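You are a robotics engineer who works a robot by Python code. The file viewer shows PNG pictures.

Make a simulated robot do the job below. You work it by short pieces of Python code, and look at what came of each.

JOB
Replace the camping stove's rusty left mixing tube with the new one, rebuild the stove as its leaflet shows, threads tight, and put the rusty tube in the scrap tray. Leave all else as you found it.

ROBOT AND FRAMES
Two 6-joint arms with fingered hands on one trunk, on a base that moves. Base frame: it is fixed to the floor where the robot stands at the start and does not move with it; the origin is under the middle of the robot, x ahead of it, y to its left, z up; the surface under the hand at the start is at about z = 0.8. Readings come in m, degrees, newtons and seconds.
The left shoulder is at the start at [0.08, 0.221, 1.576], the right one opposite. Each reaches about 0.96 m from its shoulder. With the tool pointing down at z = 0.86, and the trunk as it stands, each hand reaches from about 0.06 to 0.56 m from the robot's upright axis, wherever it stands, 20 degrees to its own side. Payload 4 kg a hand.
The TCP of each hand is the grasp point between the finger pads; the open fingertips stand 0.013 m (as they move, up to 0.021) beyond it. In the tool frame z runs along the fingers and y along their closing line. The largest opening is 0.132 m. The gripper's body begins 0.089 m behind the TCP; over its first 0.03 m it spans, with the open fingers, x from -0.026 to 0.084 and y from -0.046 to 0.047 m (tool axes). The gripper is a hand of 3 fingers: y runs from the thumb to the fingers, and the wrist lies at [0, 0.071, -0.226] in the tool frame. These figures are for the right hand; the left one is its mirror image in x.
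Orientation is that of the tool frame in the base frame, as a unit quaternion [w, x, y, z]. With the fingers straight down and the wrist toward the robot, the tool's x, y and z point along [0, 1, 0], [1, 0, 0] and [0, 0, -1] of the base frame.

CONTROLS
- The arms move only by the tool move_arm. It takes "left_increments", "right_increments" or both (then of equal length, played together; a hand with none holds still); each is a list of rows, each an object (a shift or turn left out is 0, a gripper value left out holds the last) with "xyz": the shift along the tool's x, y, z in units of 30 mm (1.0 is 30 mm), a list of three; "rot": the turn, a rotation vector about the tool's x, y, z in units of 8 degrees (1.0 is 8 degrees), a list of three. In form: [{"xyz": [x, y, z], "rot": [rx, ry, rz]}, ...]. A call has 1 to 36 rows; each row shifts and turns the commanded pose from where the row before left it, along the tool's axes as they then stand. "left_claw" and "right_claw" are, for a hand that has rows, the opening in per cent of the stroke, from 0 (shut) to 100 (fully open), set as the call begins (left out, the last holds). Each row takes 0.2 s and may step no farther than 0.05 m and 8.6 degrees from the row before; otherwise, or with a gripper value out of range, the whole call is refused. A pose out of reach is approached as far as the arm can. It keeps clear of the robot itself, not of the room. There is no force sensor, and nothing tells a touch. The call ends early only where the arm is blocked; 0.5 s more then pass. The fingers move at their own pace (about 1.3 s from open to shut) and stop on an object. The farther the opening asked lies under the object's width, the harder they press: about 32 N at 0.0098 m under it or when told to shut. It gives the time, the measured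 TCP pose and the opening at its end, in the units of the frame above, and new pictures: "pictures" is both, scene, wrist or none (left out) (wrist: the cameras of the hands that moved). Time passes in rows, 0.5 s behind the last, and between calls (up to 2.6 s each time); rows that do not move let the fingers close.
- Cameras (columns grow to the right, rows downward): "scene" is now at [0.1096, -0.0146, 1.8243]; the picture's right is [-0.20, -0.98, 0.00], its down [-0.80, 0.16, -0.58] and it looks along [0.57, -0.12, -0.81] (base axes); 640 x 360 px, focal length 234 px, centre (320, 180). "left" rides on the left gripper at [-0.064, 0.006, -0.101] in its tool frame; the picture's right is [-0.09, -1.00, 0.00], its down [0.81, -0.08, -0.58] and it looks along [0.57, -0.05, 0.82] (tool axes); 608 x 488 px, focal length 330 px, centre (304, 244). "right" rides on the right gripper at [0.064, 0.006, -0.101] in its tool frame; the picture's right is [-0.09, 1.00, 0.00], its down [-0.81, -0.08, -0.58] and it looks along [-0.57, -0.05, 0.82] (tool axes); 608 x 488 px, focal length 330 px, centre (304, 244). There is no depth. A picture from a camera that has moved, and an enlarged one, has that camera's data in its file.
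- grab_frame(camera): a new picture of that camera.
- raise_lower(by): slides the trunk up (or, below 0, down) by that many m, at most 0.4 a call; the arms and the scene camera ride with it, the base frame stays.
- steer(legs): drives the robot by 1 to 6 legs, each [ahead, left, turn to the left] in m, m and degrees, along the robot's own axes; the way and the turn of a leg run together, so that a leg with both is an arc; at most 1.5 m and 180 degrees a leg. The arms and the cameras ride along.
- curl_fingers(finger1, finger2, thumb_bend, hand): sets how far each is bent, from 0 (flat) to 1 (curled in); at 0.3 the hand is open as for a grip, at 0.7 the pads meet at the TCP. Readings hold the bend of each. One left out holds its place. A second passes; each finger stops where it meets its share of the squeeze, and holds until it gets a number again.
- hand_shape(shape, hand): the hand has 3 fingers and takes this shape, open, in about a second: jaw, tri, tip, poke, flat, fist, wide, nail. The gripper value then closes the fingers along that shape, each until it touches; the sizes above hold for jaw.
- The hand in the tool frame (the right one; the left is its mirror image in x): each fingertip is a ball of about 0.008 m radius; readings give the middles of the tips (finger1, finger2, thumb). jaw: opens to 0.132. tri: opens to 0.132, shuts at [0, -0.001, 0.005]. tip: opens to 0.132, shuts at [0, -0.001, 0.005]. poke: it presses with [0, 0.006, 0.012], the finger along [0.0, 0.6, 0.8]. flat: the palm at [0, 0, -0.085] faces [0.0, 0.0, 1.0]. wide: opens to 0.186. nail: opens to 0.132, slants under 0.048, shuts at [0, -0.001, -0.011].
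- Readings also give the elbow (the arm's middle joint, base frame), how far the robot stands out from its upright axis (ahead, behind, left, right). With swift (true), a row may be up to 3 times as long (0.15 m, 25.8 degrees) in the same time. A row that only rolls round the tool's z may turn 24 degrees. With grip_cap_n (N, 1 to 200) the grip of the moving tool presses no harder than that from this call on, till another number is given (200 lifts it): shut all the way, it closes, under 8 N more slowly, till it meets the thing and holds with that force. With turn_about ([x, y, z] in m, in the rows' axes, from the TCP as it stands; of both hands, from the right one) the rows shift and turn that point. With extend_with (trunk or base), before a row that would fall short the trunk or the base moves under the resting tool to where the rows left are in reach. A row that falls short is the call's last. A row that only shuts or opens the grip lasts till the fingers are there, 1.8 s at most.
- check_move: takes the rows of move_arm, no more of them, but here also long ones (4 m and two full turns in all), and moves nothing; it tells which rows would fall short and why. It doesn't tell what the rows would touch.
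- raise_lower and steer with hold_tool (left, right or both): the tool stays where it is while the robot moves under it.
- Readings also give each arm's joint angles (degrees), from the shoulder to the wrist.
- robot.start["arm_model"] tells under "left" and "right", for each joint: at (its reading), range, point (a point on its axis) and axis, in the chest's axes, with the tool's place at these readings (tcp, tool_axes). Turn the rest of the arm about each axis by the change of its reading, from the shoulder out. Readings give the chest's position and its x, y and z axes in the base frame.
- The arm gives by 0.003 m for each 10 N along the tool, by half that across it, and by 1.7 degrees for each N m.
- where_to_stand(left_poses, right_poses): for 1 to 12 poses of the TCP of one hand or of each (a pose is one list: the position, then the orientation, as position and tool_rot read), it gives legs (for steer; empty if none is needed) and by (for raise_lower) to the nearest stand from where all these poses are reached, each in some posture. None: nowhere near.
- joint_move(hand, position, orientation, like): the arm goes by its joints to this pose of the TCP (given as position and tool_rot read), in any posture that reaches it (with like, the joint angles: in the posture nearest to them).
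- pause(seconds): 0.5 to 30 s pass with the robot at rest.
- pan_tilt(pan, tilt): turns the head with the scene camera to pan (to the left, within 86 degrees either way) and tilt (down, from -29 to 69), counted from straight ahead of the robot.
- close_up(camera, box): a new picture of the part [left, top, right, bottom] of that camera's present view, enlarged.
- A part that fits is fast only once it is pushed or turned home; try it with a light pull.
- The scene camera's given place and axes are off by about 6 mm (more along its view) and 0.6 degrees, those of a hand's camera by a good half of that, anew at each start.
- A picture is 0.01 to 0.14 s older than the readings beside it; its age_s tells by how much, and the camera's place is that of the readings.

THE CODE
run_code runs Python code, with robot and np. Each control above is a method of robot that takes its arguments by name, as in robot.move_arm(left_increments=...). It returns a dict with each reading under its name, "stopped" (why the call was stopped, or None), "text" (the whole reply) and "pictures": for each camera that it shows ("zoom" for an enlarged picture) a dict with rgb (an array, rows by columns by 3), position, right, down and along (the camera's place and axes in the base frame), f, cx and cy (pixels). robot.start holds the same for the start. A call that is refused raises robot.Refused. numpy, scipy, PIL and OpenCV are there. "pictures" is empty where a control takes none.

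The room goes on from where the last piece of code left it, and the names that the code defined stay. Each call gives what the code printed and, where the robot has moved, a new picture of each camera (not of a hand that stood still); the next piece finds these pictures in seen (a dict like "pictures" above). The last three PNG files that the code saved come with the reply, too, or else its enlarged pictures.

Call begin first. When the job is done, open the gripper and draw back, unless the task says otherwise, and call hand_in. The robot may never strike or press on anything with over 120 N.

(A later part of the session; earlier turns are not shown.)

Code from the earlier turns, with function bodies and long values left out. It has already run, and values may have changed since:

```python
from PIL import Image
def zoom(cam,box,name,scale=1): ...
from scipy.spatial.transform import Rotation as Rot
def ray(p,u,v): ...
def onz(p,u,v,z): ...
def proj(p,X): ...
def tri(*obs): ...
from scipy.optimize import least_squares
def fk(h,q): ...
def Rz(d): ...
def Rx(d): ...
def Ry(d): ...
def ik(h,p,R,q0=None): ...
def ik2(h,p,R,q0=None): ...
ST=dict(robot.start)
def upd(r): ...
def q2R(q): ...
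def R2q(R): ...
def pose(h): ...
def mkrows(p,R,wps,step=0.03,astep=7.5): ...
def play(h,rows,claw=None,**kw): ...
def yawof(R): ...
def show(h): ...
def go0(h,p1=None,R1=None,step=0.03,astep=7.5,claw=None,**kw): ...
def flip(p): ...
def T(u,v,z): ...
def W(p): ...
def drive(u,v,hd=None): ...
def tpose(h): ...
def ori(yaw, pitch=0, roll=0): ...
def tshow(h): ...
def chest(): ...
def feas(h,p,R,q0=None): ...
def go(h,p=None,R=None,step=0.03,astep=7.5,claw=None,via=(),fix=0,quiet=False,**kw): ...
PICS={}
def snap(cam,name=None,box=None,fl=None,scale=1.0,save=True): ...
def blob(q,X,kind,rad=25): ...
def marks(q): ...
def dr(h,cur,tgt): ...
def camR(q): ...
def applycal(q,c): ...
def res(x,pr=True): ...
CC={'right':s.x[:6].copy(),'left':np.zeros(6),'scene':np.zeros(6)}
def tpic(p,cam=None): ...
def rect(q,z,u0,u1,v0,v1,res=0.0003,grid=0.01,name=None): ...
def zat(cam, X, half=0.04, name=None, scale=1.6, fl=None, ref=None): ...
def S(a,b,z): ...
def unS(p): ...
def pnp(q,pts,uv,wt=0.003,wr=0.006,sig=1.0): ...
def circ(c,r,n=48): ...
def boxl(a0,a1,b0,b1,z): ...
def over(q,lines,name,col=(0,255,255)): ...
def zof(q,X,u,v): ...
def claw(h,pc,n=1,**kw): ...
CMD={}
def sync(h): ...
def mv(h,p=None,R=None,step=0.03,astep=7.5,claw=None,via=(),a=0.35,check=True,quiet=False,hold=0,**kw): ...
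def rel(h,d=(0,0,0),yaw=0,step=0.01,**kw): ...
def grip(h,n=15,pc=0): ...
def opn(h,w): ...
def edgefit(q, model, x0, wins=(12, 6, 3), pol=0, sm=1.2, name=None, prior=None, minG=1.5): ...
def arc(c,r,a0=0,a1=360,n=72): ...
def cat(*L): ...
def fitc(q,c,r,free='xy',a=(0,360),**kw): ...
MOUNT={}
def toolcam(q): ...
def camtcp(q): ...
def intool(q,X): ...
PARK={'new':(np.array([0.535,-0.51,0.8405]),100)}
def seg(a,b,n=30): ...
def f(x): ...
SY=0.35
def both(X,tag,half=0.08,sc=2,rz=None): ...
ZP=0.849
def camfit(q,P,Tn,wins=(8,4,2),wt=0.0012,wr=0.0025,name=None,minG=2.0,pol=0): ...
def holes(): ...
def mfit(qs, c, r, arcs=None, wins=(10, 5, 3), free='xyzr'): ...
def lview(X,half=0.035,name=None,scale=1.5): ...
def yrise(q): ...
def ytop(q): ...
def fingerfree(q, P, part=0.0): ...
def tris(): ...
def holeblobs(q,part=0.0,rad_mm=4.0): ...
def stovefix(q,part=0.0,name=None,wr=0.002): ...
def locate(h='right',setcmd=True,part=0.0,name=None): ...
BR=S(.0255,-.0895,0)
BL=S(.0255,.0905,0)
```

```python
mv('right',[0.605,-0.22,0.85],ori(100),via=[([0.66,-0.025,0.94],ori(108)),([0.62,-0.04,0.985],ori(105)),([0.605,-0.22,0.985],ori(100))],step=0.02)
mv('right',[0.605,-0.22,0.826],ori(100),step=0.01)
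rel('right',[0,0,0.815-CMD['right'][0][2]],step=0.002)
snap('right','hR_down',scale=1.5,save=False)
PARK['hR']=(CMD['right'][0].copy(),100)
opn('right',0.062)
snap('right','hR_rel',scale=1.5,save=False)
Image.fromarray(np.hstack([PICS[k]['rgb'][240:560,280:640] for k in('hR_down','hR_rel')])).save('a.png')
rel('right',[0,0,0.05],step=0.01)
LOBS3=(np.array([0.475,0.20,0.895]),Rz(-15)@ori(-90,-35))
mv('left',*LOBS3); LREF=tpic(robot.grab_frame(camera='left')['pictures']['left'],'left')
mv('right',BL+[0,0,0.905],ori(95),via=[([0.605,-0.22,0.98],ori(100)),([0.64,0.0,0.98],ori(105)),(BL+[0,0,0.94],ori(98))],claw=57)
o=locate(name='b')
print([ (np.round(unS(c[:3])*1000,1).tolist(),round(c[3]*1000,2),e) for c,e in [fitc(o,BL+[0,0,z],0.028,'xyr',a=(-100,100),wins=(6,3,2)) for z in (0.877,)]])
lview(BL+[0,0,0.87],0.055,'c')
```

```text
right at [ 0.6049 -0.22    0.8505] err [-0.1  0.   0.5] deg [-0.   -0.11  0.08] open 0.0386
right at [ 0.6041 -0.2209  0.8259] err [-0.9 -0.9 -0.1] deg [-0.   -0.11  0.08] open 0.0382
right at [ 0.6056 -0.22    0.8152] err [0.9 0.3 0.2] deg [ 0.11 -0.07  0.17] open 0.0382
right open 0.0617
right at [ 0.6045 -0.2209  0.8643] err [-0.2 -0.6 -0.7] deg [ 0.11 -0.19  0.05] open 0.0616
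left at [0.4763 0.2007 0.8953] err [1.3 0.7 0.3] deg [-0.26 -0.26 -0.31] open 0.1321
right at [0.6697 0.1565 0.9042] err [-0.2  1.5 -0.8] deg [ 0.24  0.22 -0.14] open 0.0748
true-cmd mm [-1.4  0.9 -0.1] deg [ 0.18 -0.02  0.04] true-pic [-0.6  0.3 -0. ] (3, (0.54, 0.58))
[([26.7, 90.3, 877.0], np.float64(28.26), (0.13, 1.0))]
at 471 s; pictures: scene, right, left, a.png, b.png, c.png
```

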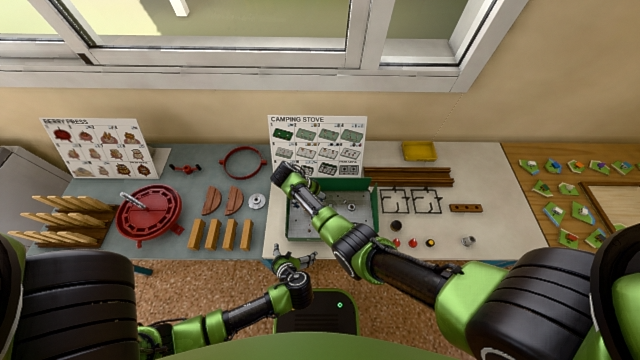

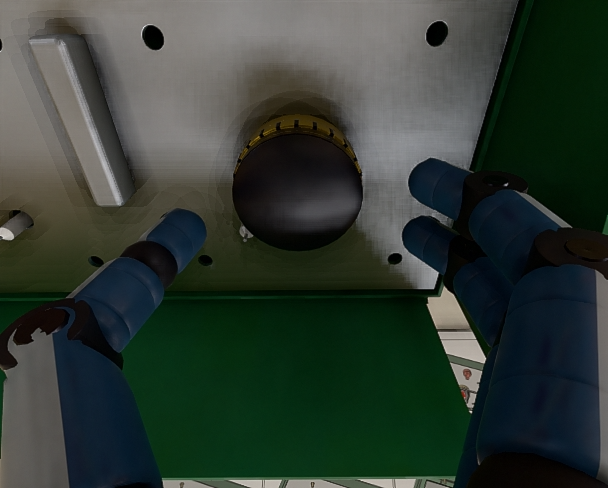

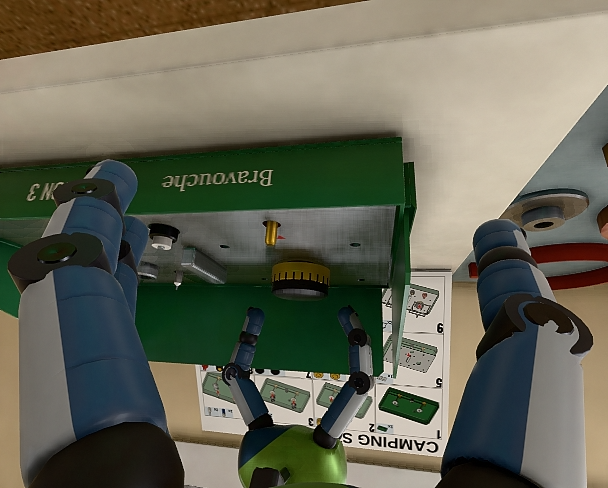

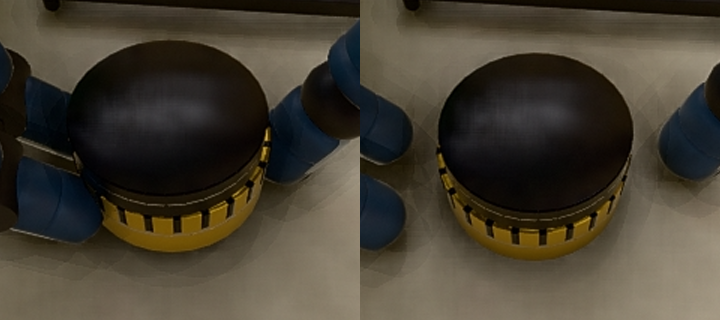

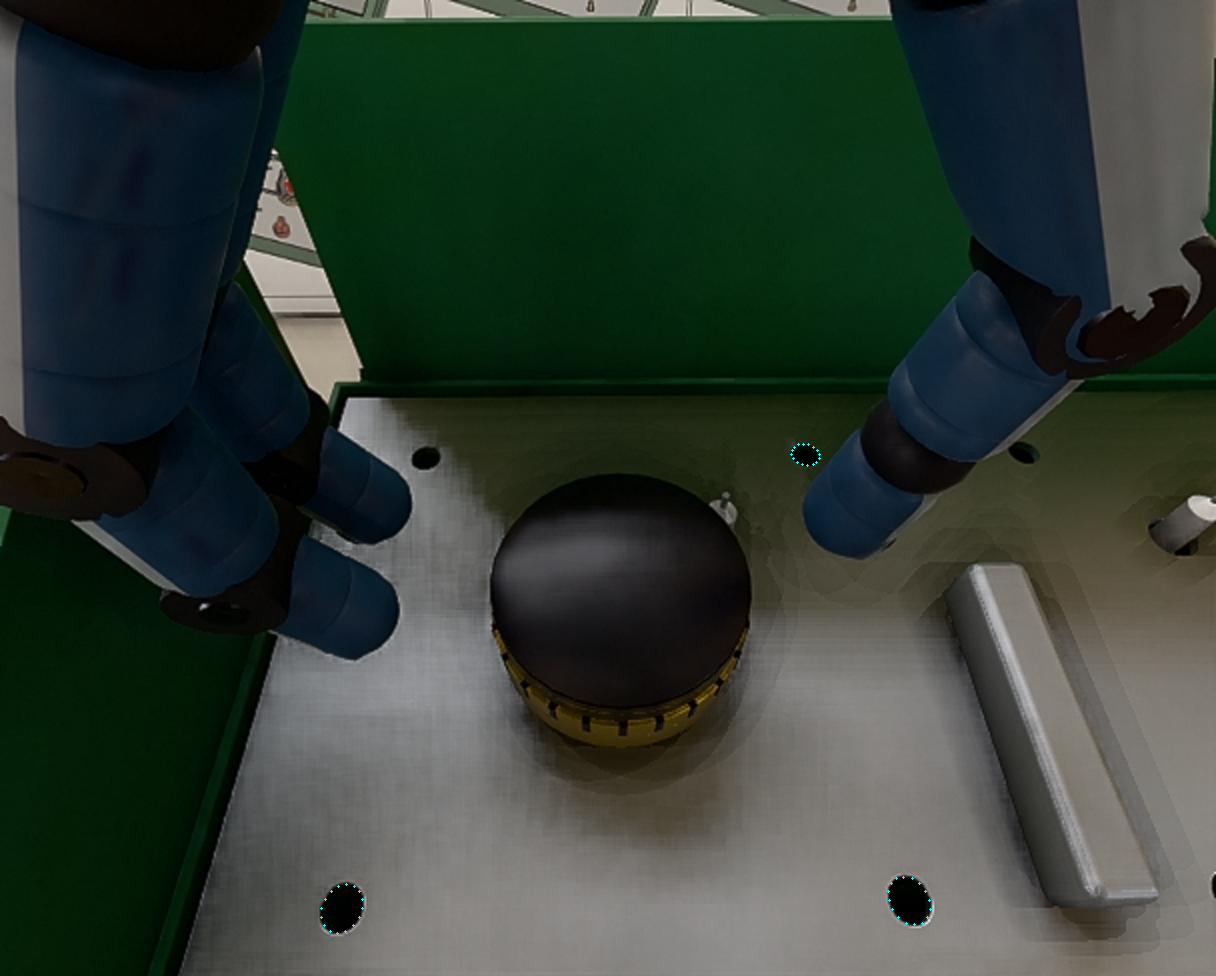

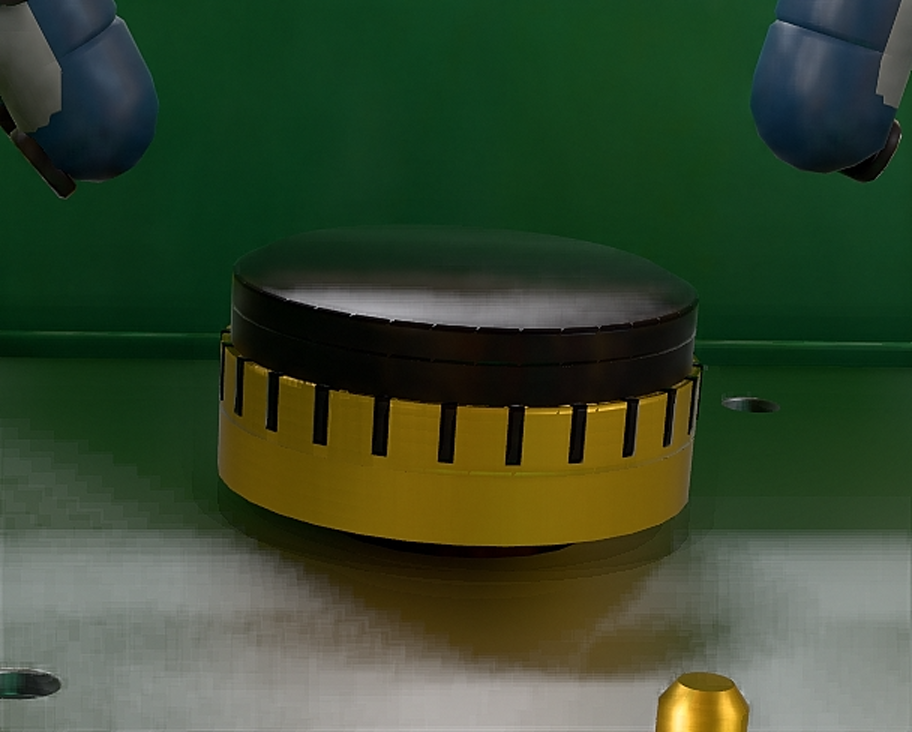

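```python
mv('right',BL+[0,0,0.868],ori(95),step=0.006,a=0)
snap('right','hL_open',scale=2,save=False)
grip('right',15)
snap('right','hL_grip',scale=2,save=False); lview(BL+[0,0,0.87],0.055,'hL_grip_l')
rel('right',[0,0,0.014],step=0.0015)
snap('right','hL_14',scale=2,save=False); lview(BL+[0,0,0.87],0.055,'hL_14_l')
rel('right',[0,0,0.02],step=0.004)
snap('right','hL_34',scale=2,save=False); lview(BL+[0,0,0.88],0.055,'hL_34_l')
```

```text
right at [0.6718 0.1544 0.8693] err [ 1.9 -0.6  1.3] deg [ 0.11 -0.12 -0.03] open 0.0748
right grip open 0.0508 [0.55, 0.55, 0.54] [[0.012, 0.0338, 0.0054], [-0.0118, 0.0332, 0.0047], [-0.0001, -0.0336, 0.0047]]
right at [0.6715 0.1546 0.8831] err [ 1.6 -0.3  1.1] deg [ 0.1  -0.23 -0.03] open 0.0508
right at [0.6707 0.155  0.9026] err [0.9 0.  0.6] deg [ 0.1  -0.23 -0.03] open 0.0508
at 479 s; pictures: scene, right, hL_grip_l.png, hL_14_l.png, hL_34_l.png
```

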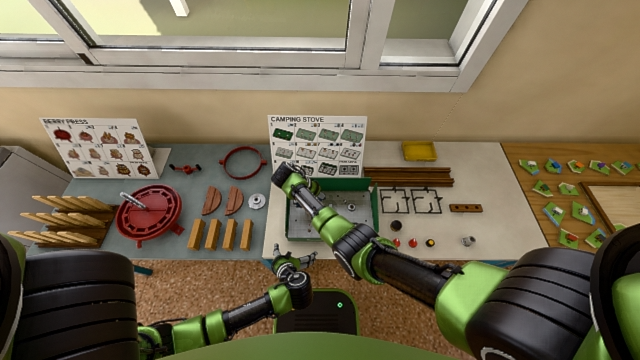

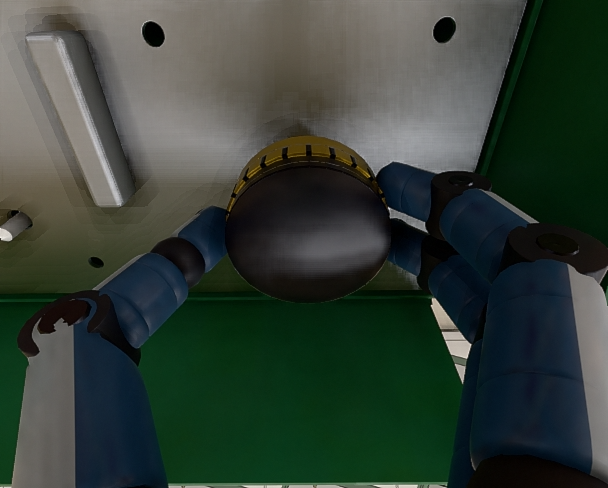

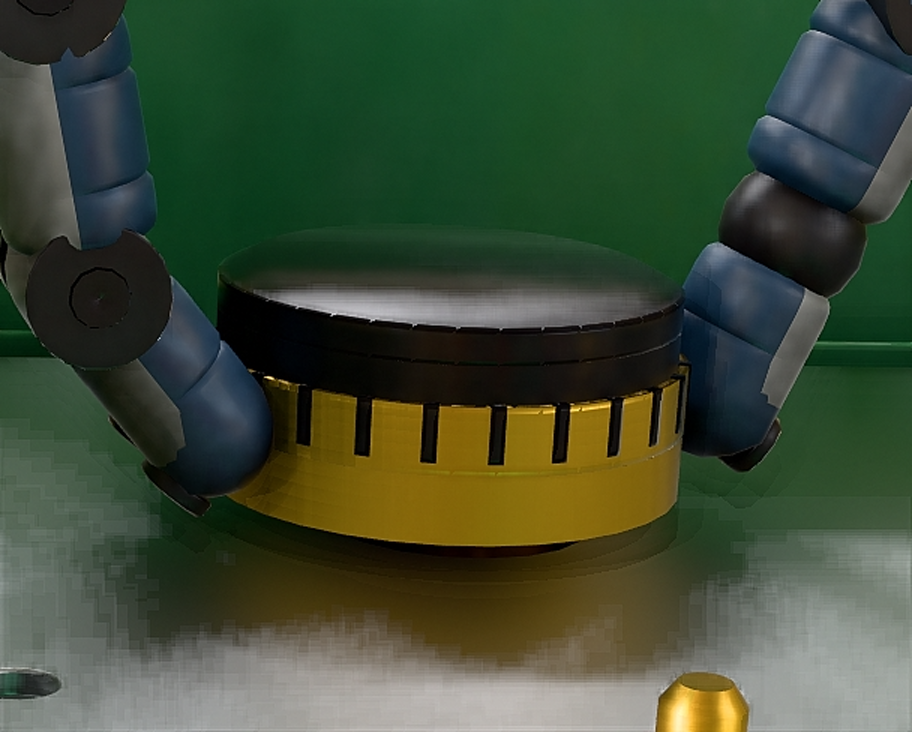

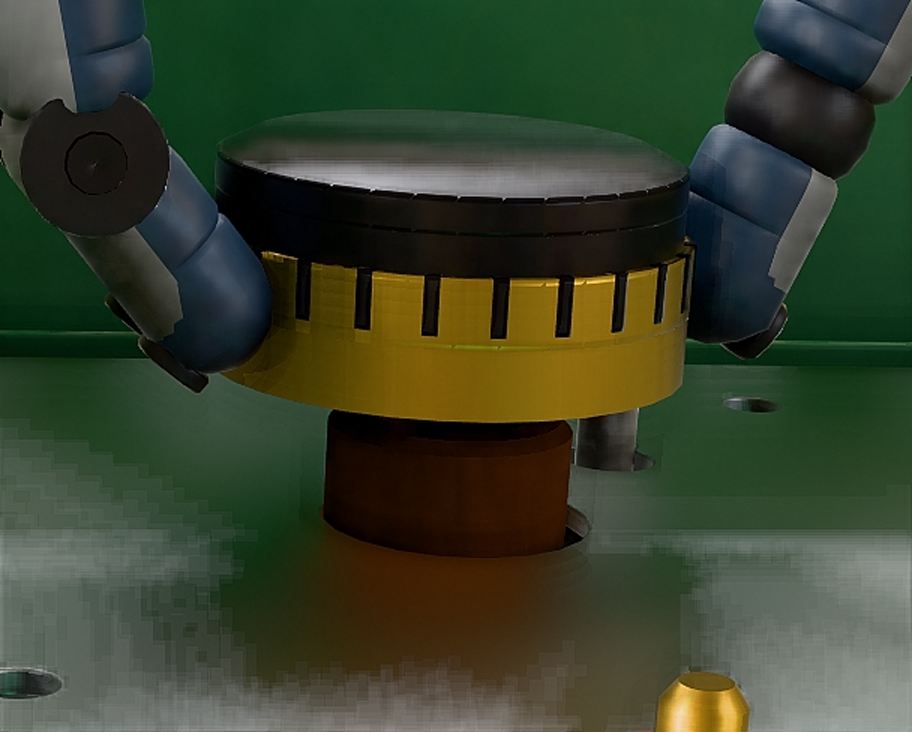

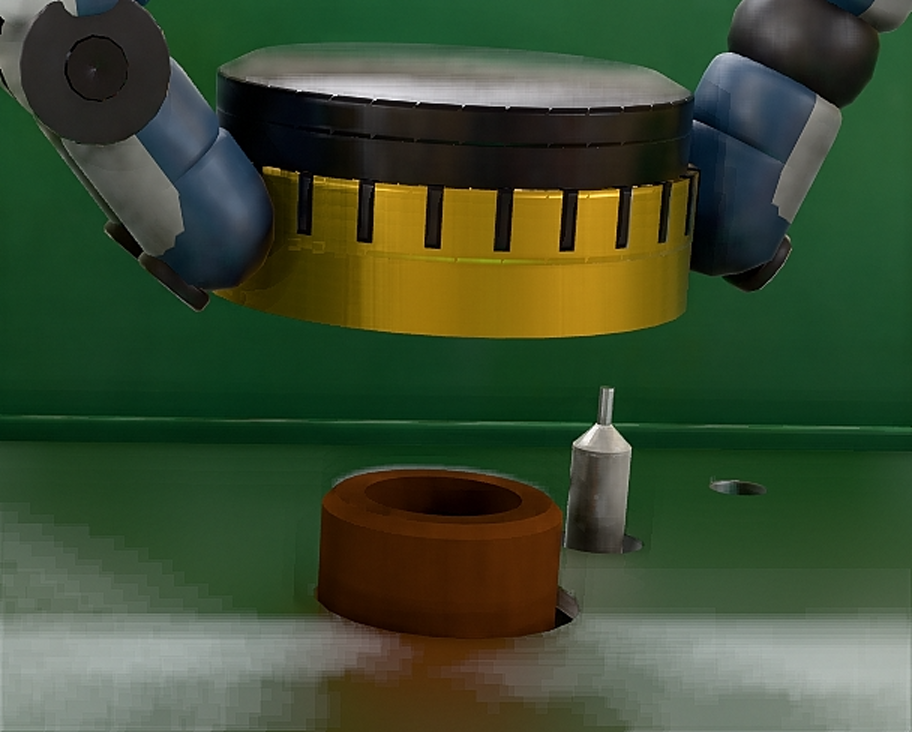

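```python
mv('right',[0.605,-0.335,0.85],ori(100),via=[([0.66,0.14,0.94],ori(100)),([0.62,-0.02,0.985],ori(105)),([0.605,-0.335,0.985],ori(100))],step=0.02)
mv('right',[0.605,-0.335,0.826],ori(100),step=0.01)
rel('right',[0,0,0.8155-CMD['right'][0][2]],step=0.002)
snap('right','hL_down',scale=1.5,save=False)
PARK['hL']=(CMD['right'][0].copy(),100)
opn('right',0.075)
snap('right','hL_rel',scale=1.5,save=False)
Image.fromarray(np.hstack([PICS[k]['rgb'][220:580,260:660] for k in('hL_down','hL_rel')])).save('a.png')
rel('right',[0,0,0.05],step=0.01)
mv('right',[0.60,0.04,0.98],ori(110),via=[([0.605,-0.3,0.985],ori(100))],claw=100)
pA=locate(name='b'); PICS['bareA']=pA
mv('right',[0.645,0.02,0.985],ori(178))
pB=locate(name='c'); PICS['bareB']=pB
```

```text
right at [ 0.6064 -0.3349  0.8506] err [1.4 0.1 0.6] deg [ 0.23 -0.11  0.42] open 0.0507
right at [ 0.6058 -0.3364  0.8267] err [ 0.8 -1.4  0.7] deg [-0.11 -0.23 -0.16] open 0.0507
right at [ 0.6066 -0.3371  0.8153] err [ 1.3 -1.7 -0.2] deg [ 0.04 -0.15  0.14] open 0.0507
right open 0.0738
right at [ 0.6056 -0.3378  0.8654] err [ 0.3 -2.3 -0.1] deg [-0.07 -0.15  0.14] open 0.0738
right at [0.6013 0.0393 0.979 ] err [ 1.3 -0.7 -1. ] deg [ 0.25 -0.21 -0.18] open 0.1312
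true-cmd mm [ 1.  -0.5 -0.1] deg [ 0.22 -0.16 -0.13] true-pic [ 0.3 -1.4 -0.3] (6, (0.31, 0.9))
right at [0.6451 0.0213 0.9843] err [ 0.1  1.3 -0.7] deg [-0.32  0.03  0.15] open 0.1312
true-cmd mm [-0.3  0.5 -0.4] deg [0.02 0.01 0.06] true-pic [ 0.5 -1.1 -1. ] (6, (0.32, 0.91))
at 501 s; pictures: scene, right, a.png, b.png, c.png
```

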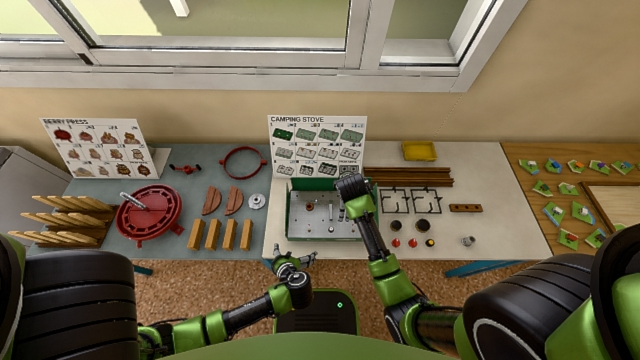

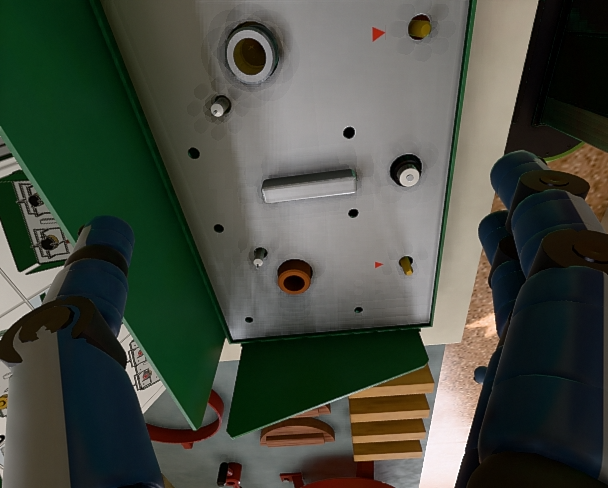

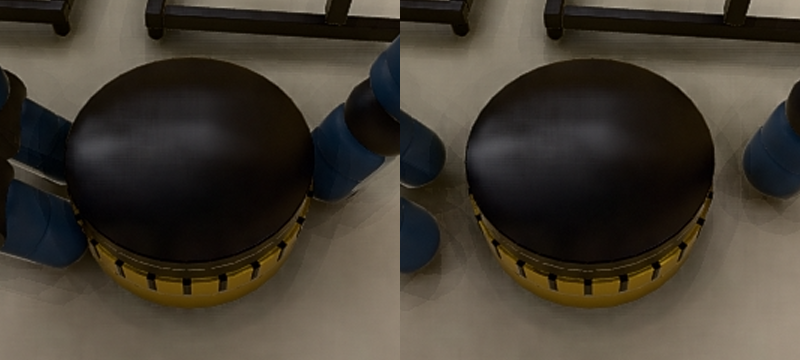

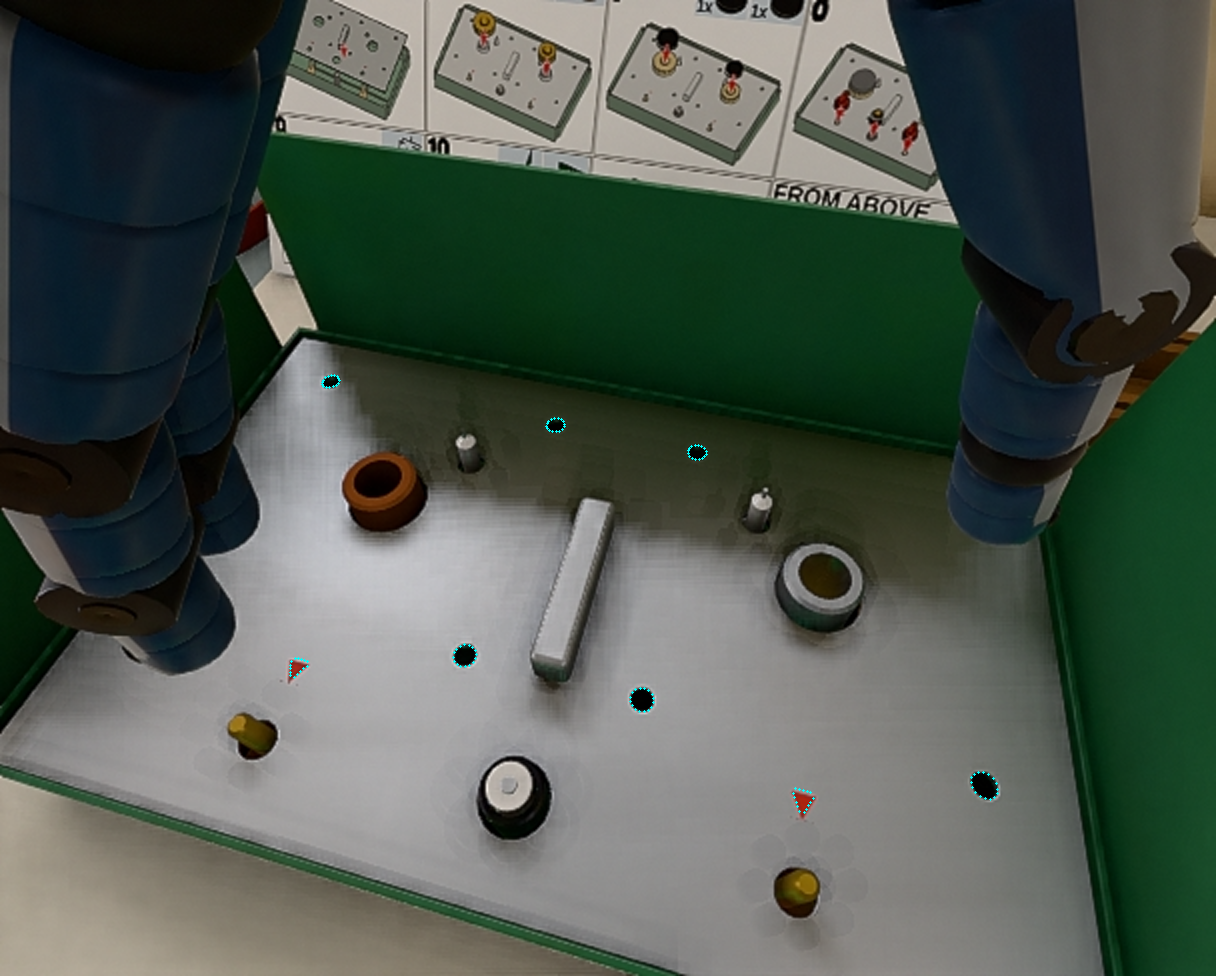

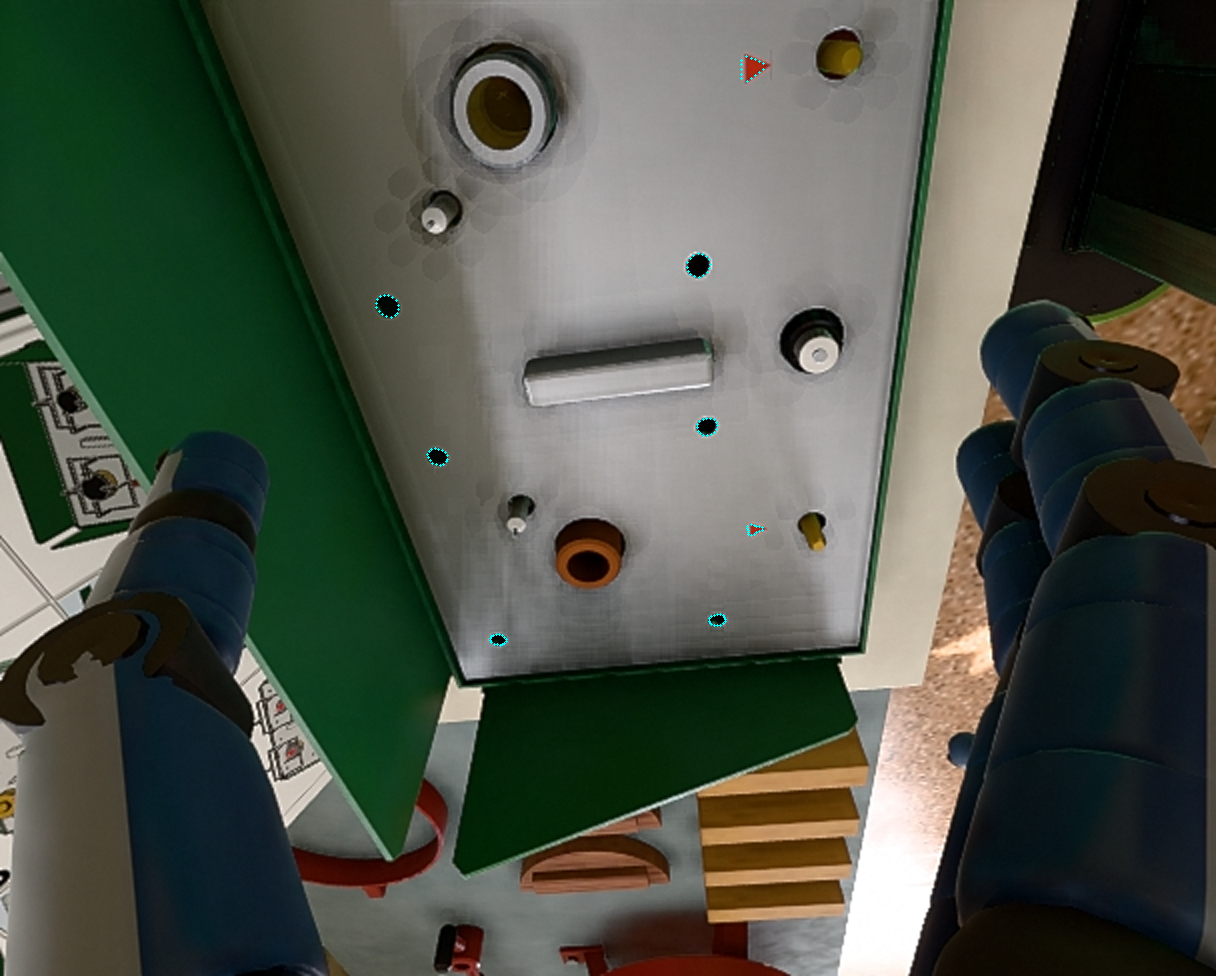

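```python
mv('right',[0.55,-0.25,1.0],ori(110,-10))
mv('left',[0.50,0.25,0.99],ori(-110,-15))
Rs=camR(PICS['kL_25_l']); MOUNT['left']=(PICS['kL_25_l']['hR'].T@Rs,PICS['kL_25_l']['hR'].T@(PICS['kL_25_l']['position']-PICS['kL_25_l']['hp'])); print(MOUNT['left'])
LC=[]
for p,R in [([0.60,0.10,0.98],ori(-110)),([0.62,0.12,0.985],ori(-150)),([0.645,0.11,0.985],ori(-178)),([0.62,0.08,0.96],ori(-110)),([0.63,0.064,0.93],ori(-100)),([0.60,0.064,0.93],ori(-120)),([0.62,0.07,0.93],ori(-160)),([0.646,0.064,0.91],ori(-90))]:
    mv('left',p,R,quiet=True); q=snap('left',scale=2); q['tips']=ST['left_fingertips']; LC.append(q)
HB=[holeblobs(q,rad_mm=7) for q in LC]; print([len(b) for b in HB])
f=lambda c: np.r_[np.concatenate([(proj(applycal(q,c),np.array([b[0] for b in B]))-np.array([b[1] for b in B])).ravel() for q,B in zip(LC,HB) if B])/2,c[:3]/0.005,c[3:]/0.008]
s=least_squares(f,np.zeros(6),x_scale=0.001,loss='soft_l1'); print(s.x[:3]*1000,np.degrees(s.x[3:]),np.std(s.fun[:-6])*2, CC['left'])
CC['left']=CC['left']+s.x
LCc=[applycal(q,s.x) for q in LC]
MOUNT['left']=(Rot.from_matrix([q['hR'].T@camR(q) for q in LCc]).mean().as_matrix(),np.mean([q['hR'].T@(q['position']-q['hp']) for q in LCc],0)); print(MOUNT['left'])
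claw('left',23)
o=locate('left',name='a')
```

```text
right at [ 0.5512 -0.2511  1.0011] err [ 1.2 -1.1  1.1] deg [ 0.29 -0.22  0.07] open 0.1312
left at [0.4986 0.2501 0.9898] err [-1.4  0.1 -0.2] deg [-0.21  0.06 -0.06] open 0.1321
(array([[-0.0897,  0.8136,  0.5743],
       [-0.9959, -0.0759, -0.0479],
       [ 0.0045, -0.5764,  0.8171]]), array([-0.0695,  0.0093, -0.1035]))
[6, 7, 6, 6, 5, 5, 6, 4]
[ 2.0145  1.3016 -1.1208] [ 0.4665 -0.4299 -0.2238] 1.7810558745267298 [-0.0015 -0.0021 -0.0061 -0.0034 -0.009  -0.0011]
(array([[-0.0874,  0.8166,  0.5706],
       [-0.996 , -0.0816, -0.0358],
       [ 0.0173, -0.5714,  0.8205]]), array([-0.0694,  0.0059, -0.1058]))
true-cmd mm [0.7 0.3 0.2] deg [ 0.03 -0.02 -0.1 ] true-pic [0.  0.3 0.9] (3, (0.59, 0.74))
at 523 s; pictures: scene, right, left, a.png
```

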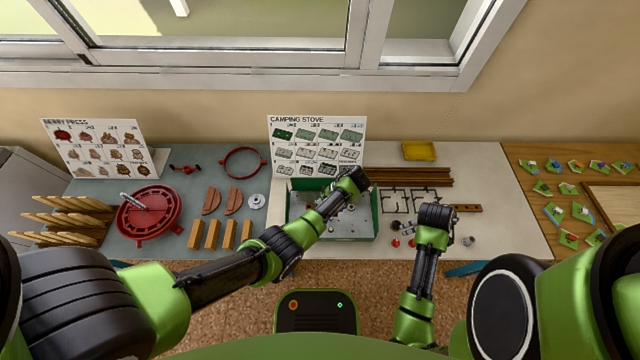

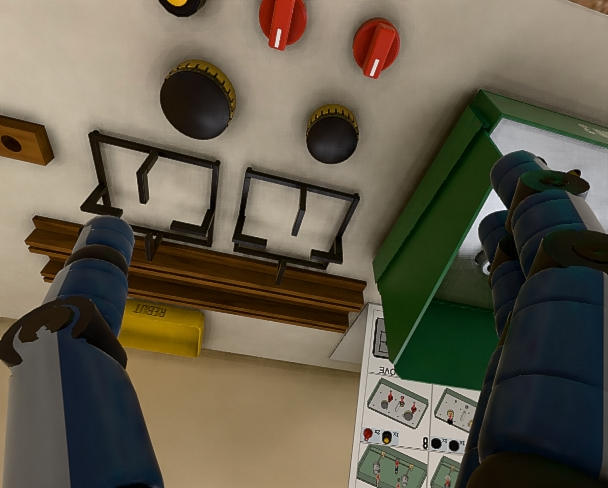

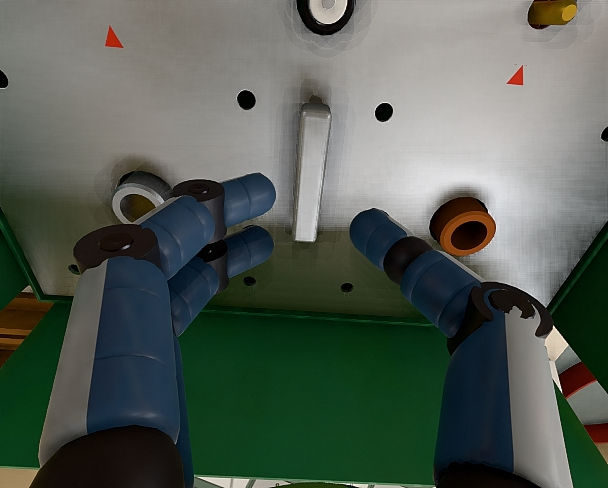

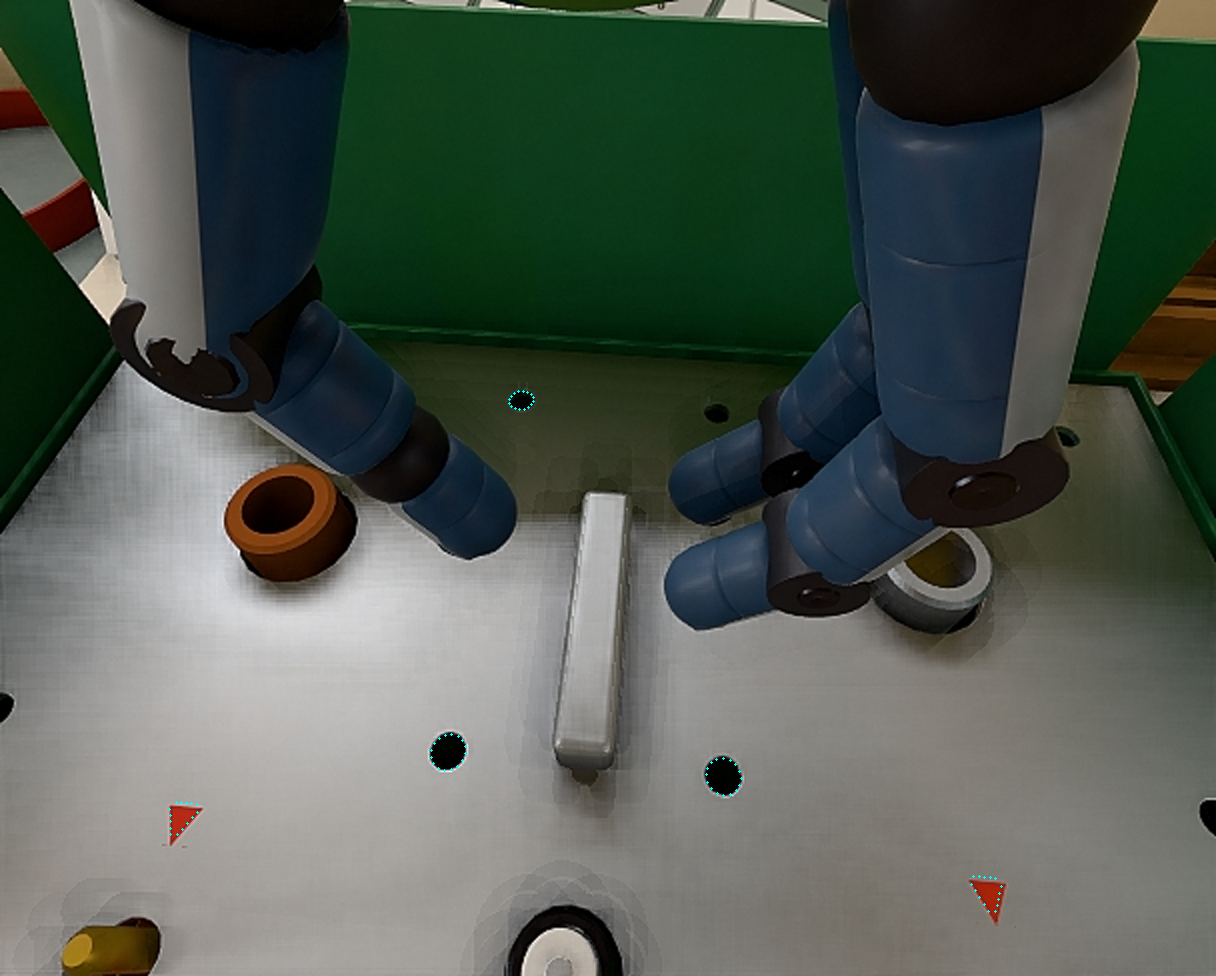

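```python
def tris():
    L=[]
    for sb in(-1,1):
        v=[S(-.0485,sb*.09-.004,ZP),S(-.0485,sb*.09+.004,ZP),S(-.0565,sb*.09,ZP)]
        for i in range(3): 
            a,b=v[i],v[(i+1)%3]; L.append(seg(a+(b-a)*.2,a+(b-a)*.8,5))
    return cat(*L)
ROBS=(np.array([0.455,-0.03,0.885]),Rz(18)@ori(90,-38))
mv('right',*ROBS,via=[([0.47,-0.15,0.97],ori(108,-30))])
LS=ori(-90+SY)
mv('left',S(.001,0,0.885),LS,step=0.01,a=0)
o=locate('left')
mv('left',S(.001,0,0.865),LS,step=0.005,a=0)
PICS['p_open']=locate('left',setcmd=False)
snap('right','p0_r',scale=2)
grip('left',40)
PICS['p_grip']=locate('left',setcmd=False,name='a')
rel('left',[0,0,0.005],step=0.001)
snap('right','p5_r',scale=2)
```

```text
!!! short/blocked [  84.6048 -207.3063  112.1   ] time_s: 523.6
left_position: [0.6237, 0.1771, 0.9103]
left_tool_rot: [-0.001, 0.996, 0.089, 0.001]
left_opening: 0.0314
left_shape: jaw
left_bend: [0.61, 0.61, 0.6]
left_fingertips: [[-0.0123, 0.0233, 0.005], [0.0119, 0.0229, 0.0055], [0.0002, -0.0246, 0.0043]]
left_joint angles: [-41.6, 25.4, 0.0, 
Traceback (most recent call last):
  File "code65", line 10, in <module>
    mv('right',*ROBS,via=[([0.47,-0.15,0.97],ori(108,-30))])
    ~~^^^^^^^^^^^^^^^^^^^^^^^^^^^^^^^^^^^^^^^^^^^^^^^^^^^^^^
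  File "code23", line 16, in mv
    print('!!! short/blocked',e*1000, r['text'][:300]); sync(h); raise RuntimeError('move fell short')
                                                                 ^^^^^^^^^^^^^^^^^^^^^^^^^^^^^^^^^^^^^
RuntimeError: move fell short
at 524 s; pictures: scene, right
```

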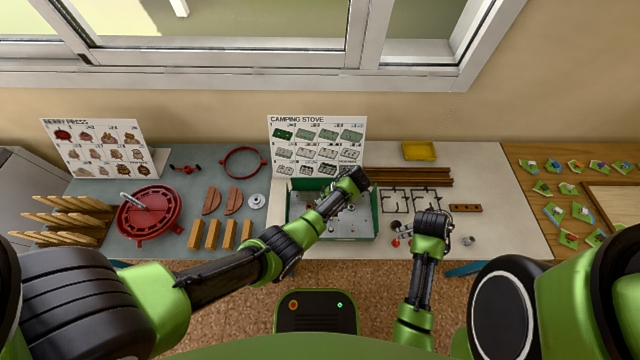

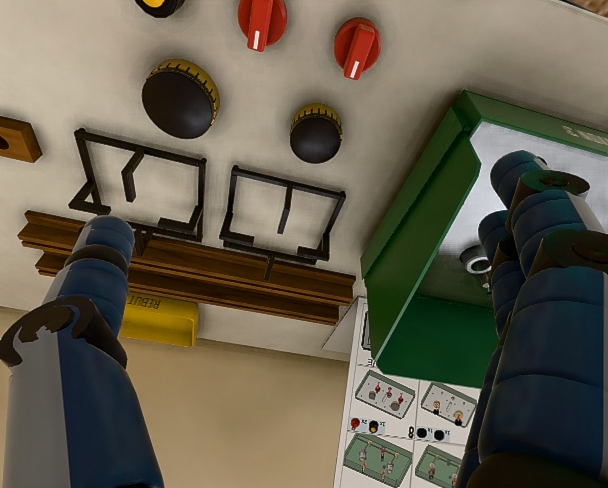

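```python
tshow('right'); print(ST['right_elbow'])
def chk(h,wps,step=0.03):
    rows=mkrows(*CMD[h],wps,step)[:36]; r=robot.check_move(**{h+'_increments':rows}); print(len(rows),r['text'][:900]); return r
chk('right',[(np.array([0.47,-0.15,0.97]),ori(108,-30)),ROBS])
print(feas('right',[0.47,-0.15,0.97],ori(108,-30)),feas('right',*ROBS))
```

```text
right [ 0.5396 -0.2373  0.9971] yaw 109.56 z [ 0.2191  0.0028 -0.9757] open 0.1312 q [18.7, -23.6, 0.0, 124.2, -29.6, -65.5, -120.1]
[0.1501, -0.038, 1.1852]
9 right hand would fall short: row 1, 2, 3, 4, 5, 6, 7, 8, 9 (row 1: the arm would meet the robot's body; short by 0.029 m and 4.0 degrees; another posture of the arm reaches the last pose; with extend_with the robot looks for a place from which the rows are in reach)
right fingertips at the last pose, as now bent (base frame): [[0.413, 0.113, 0.873], [0.43, 0.122, 0.888], [0.491, -0.014, 0.881]]
(array([-10., -45., 124., -56., -58., -65.]), 0.0) (array([-60., -37., 105., -53., -82., -19.]), 0.0)
at 524 s; pictures: scene
```

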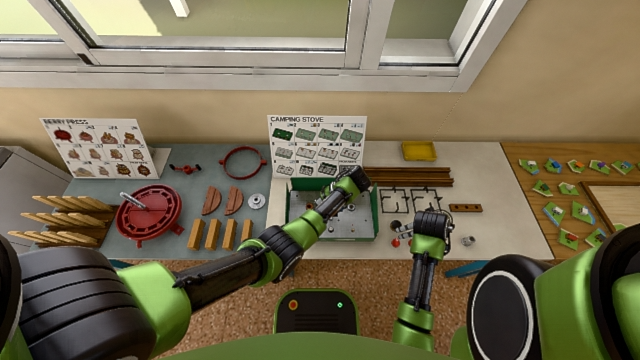

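```python
wps=[(np.array([0.545,-0.13,0.99]),ori(105,-15)),(np.array([0.50,-0.06,0.95]),Rz(15)@ori(90,-30)),ROBS]
r=chk('right',wps)
```

```text
11 every row is in reach
right fingertips at the last pose, as now bent (base frame): [[0.413, 0.113, 0.873], [0.43, 0.122, 0.888], [0.491, -0.014, 0.881]]
at 524 s; pictures: scene
```

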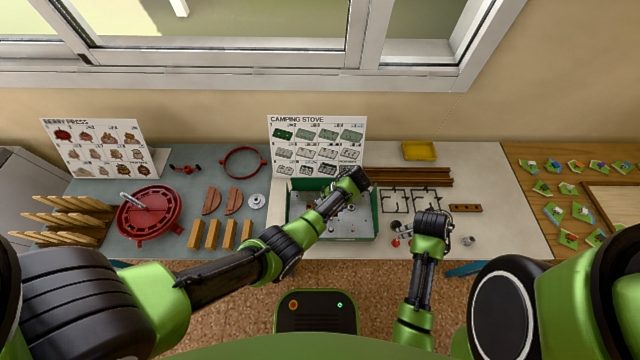

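```python
mv('right',*ROBS,via=wps[:-1],step=0.025)
LS=ori(-90+SY)
mv('left',S(.001,0,0.885),LS,step=0.01,a=0)
o=locate('left')
mv('left',S(.001,0,0.865),LS,step=0.005,a=0)
PICS['p_open']=locate('left',setcmd=False)
snap('right','p0_r',scale=2)
grip('left',40)
PICS['p_grip']=locate('left',setcmd=False,name='a')
rel('left',[0,0,0.005],step=0.001)
snap('right','p5_r',scale=2)
```

```text
right at [ 0.4557 -0.029   0.8845] err [ 0.7  1.  -0.5] deg [-0.09 -0.03 -0.19] open 0.1312
left at [0.6458 0.0638 0.8854] err [-0.1 -0.5  0.4] deg [0.12 0.1  0.12] open 0.0314
true-cmd mm [ 0.1 -0.2 -0.3] deg [0.61 0.05 0.18] true-pic [ 1.1  0.1 -0.2] (4, (0.47, 0.9))
left at [0.6454 0.0642 0.8652] err [-0.5 -0.1  0.2] deg [0.12 0.1  0.12] open 0.0314
true-cmd mm [-0.2 -0.6  1.1] deg [0.58 0.05 0.16] true-pic [ 1.9 -0.4  0. ] (4, (0.44, 0.87))
left grip open 0.0125 [0.67, 0.67, 0.67] [[-0.0118, 0.0137, 0.0037], [0.0126, 0.0132, 0.0042], [-0.0003, -0.011, 0.0033]]
true-cmd mm [-0.3 -0.2 -0.1] deg [0.42 0.03 0.15] true-pic [ 1.  -0.4  0.7] (4, (0.46, 0.86))
left at [0.6456 0.0648 0.8699] err [-0.3  0.5 -0.1] deg [0.   0.   0.12] open 0.0124
at 534 s; pictures: scene, right, left, p0_r.png, a.png, p5_r.png
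```

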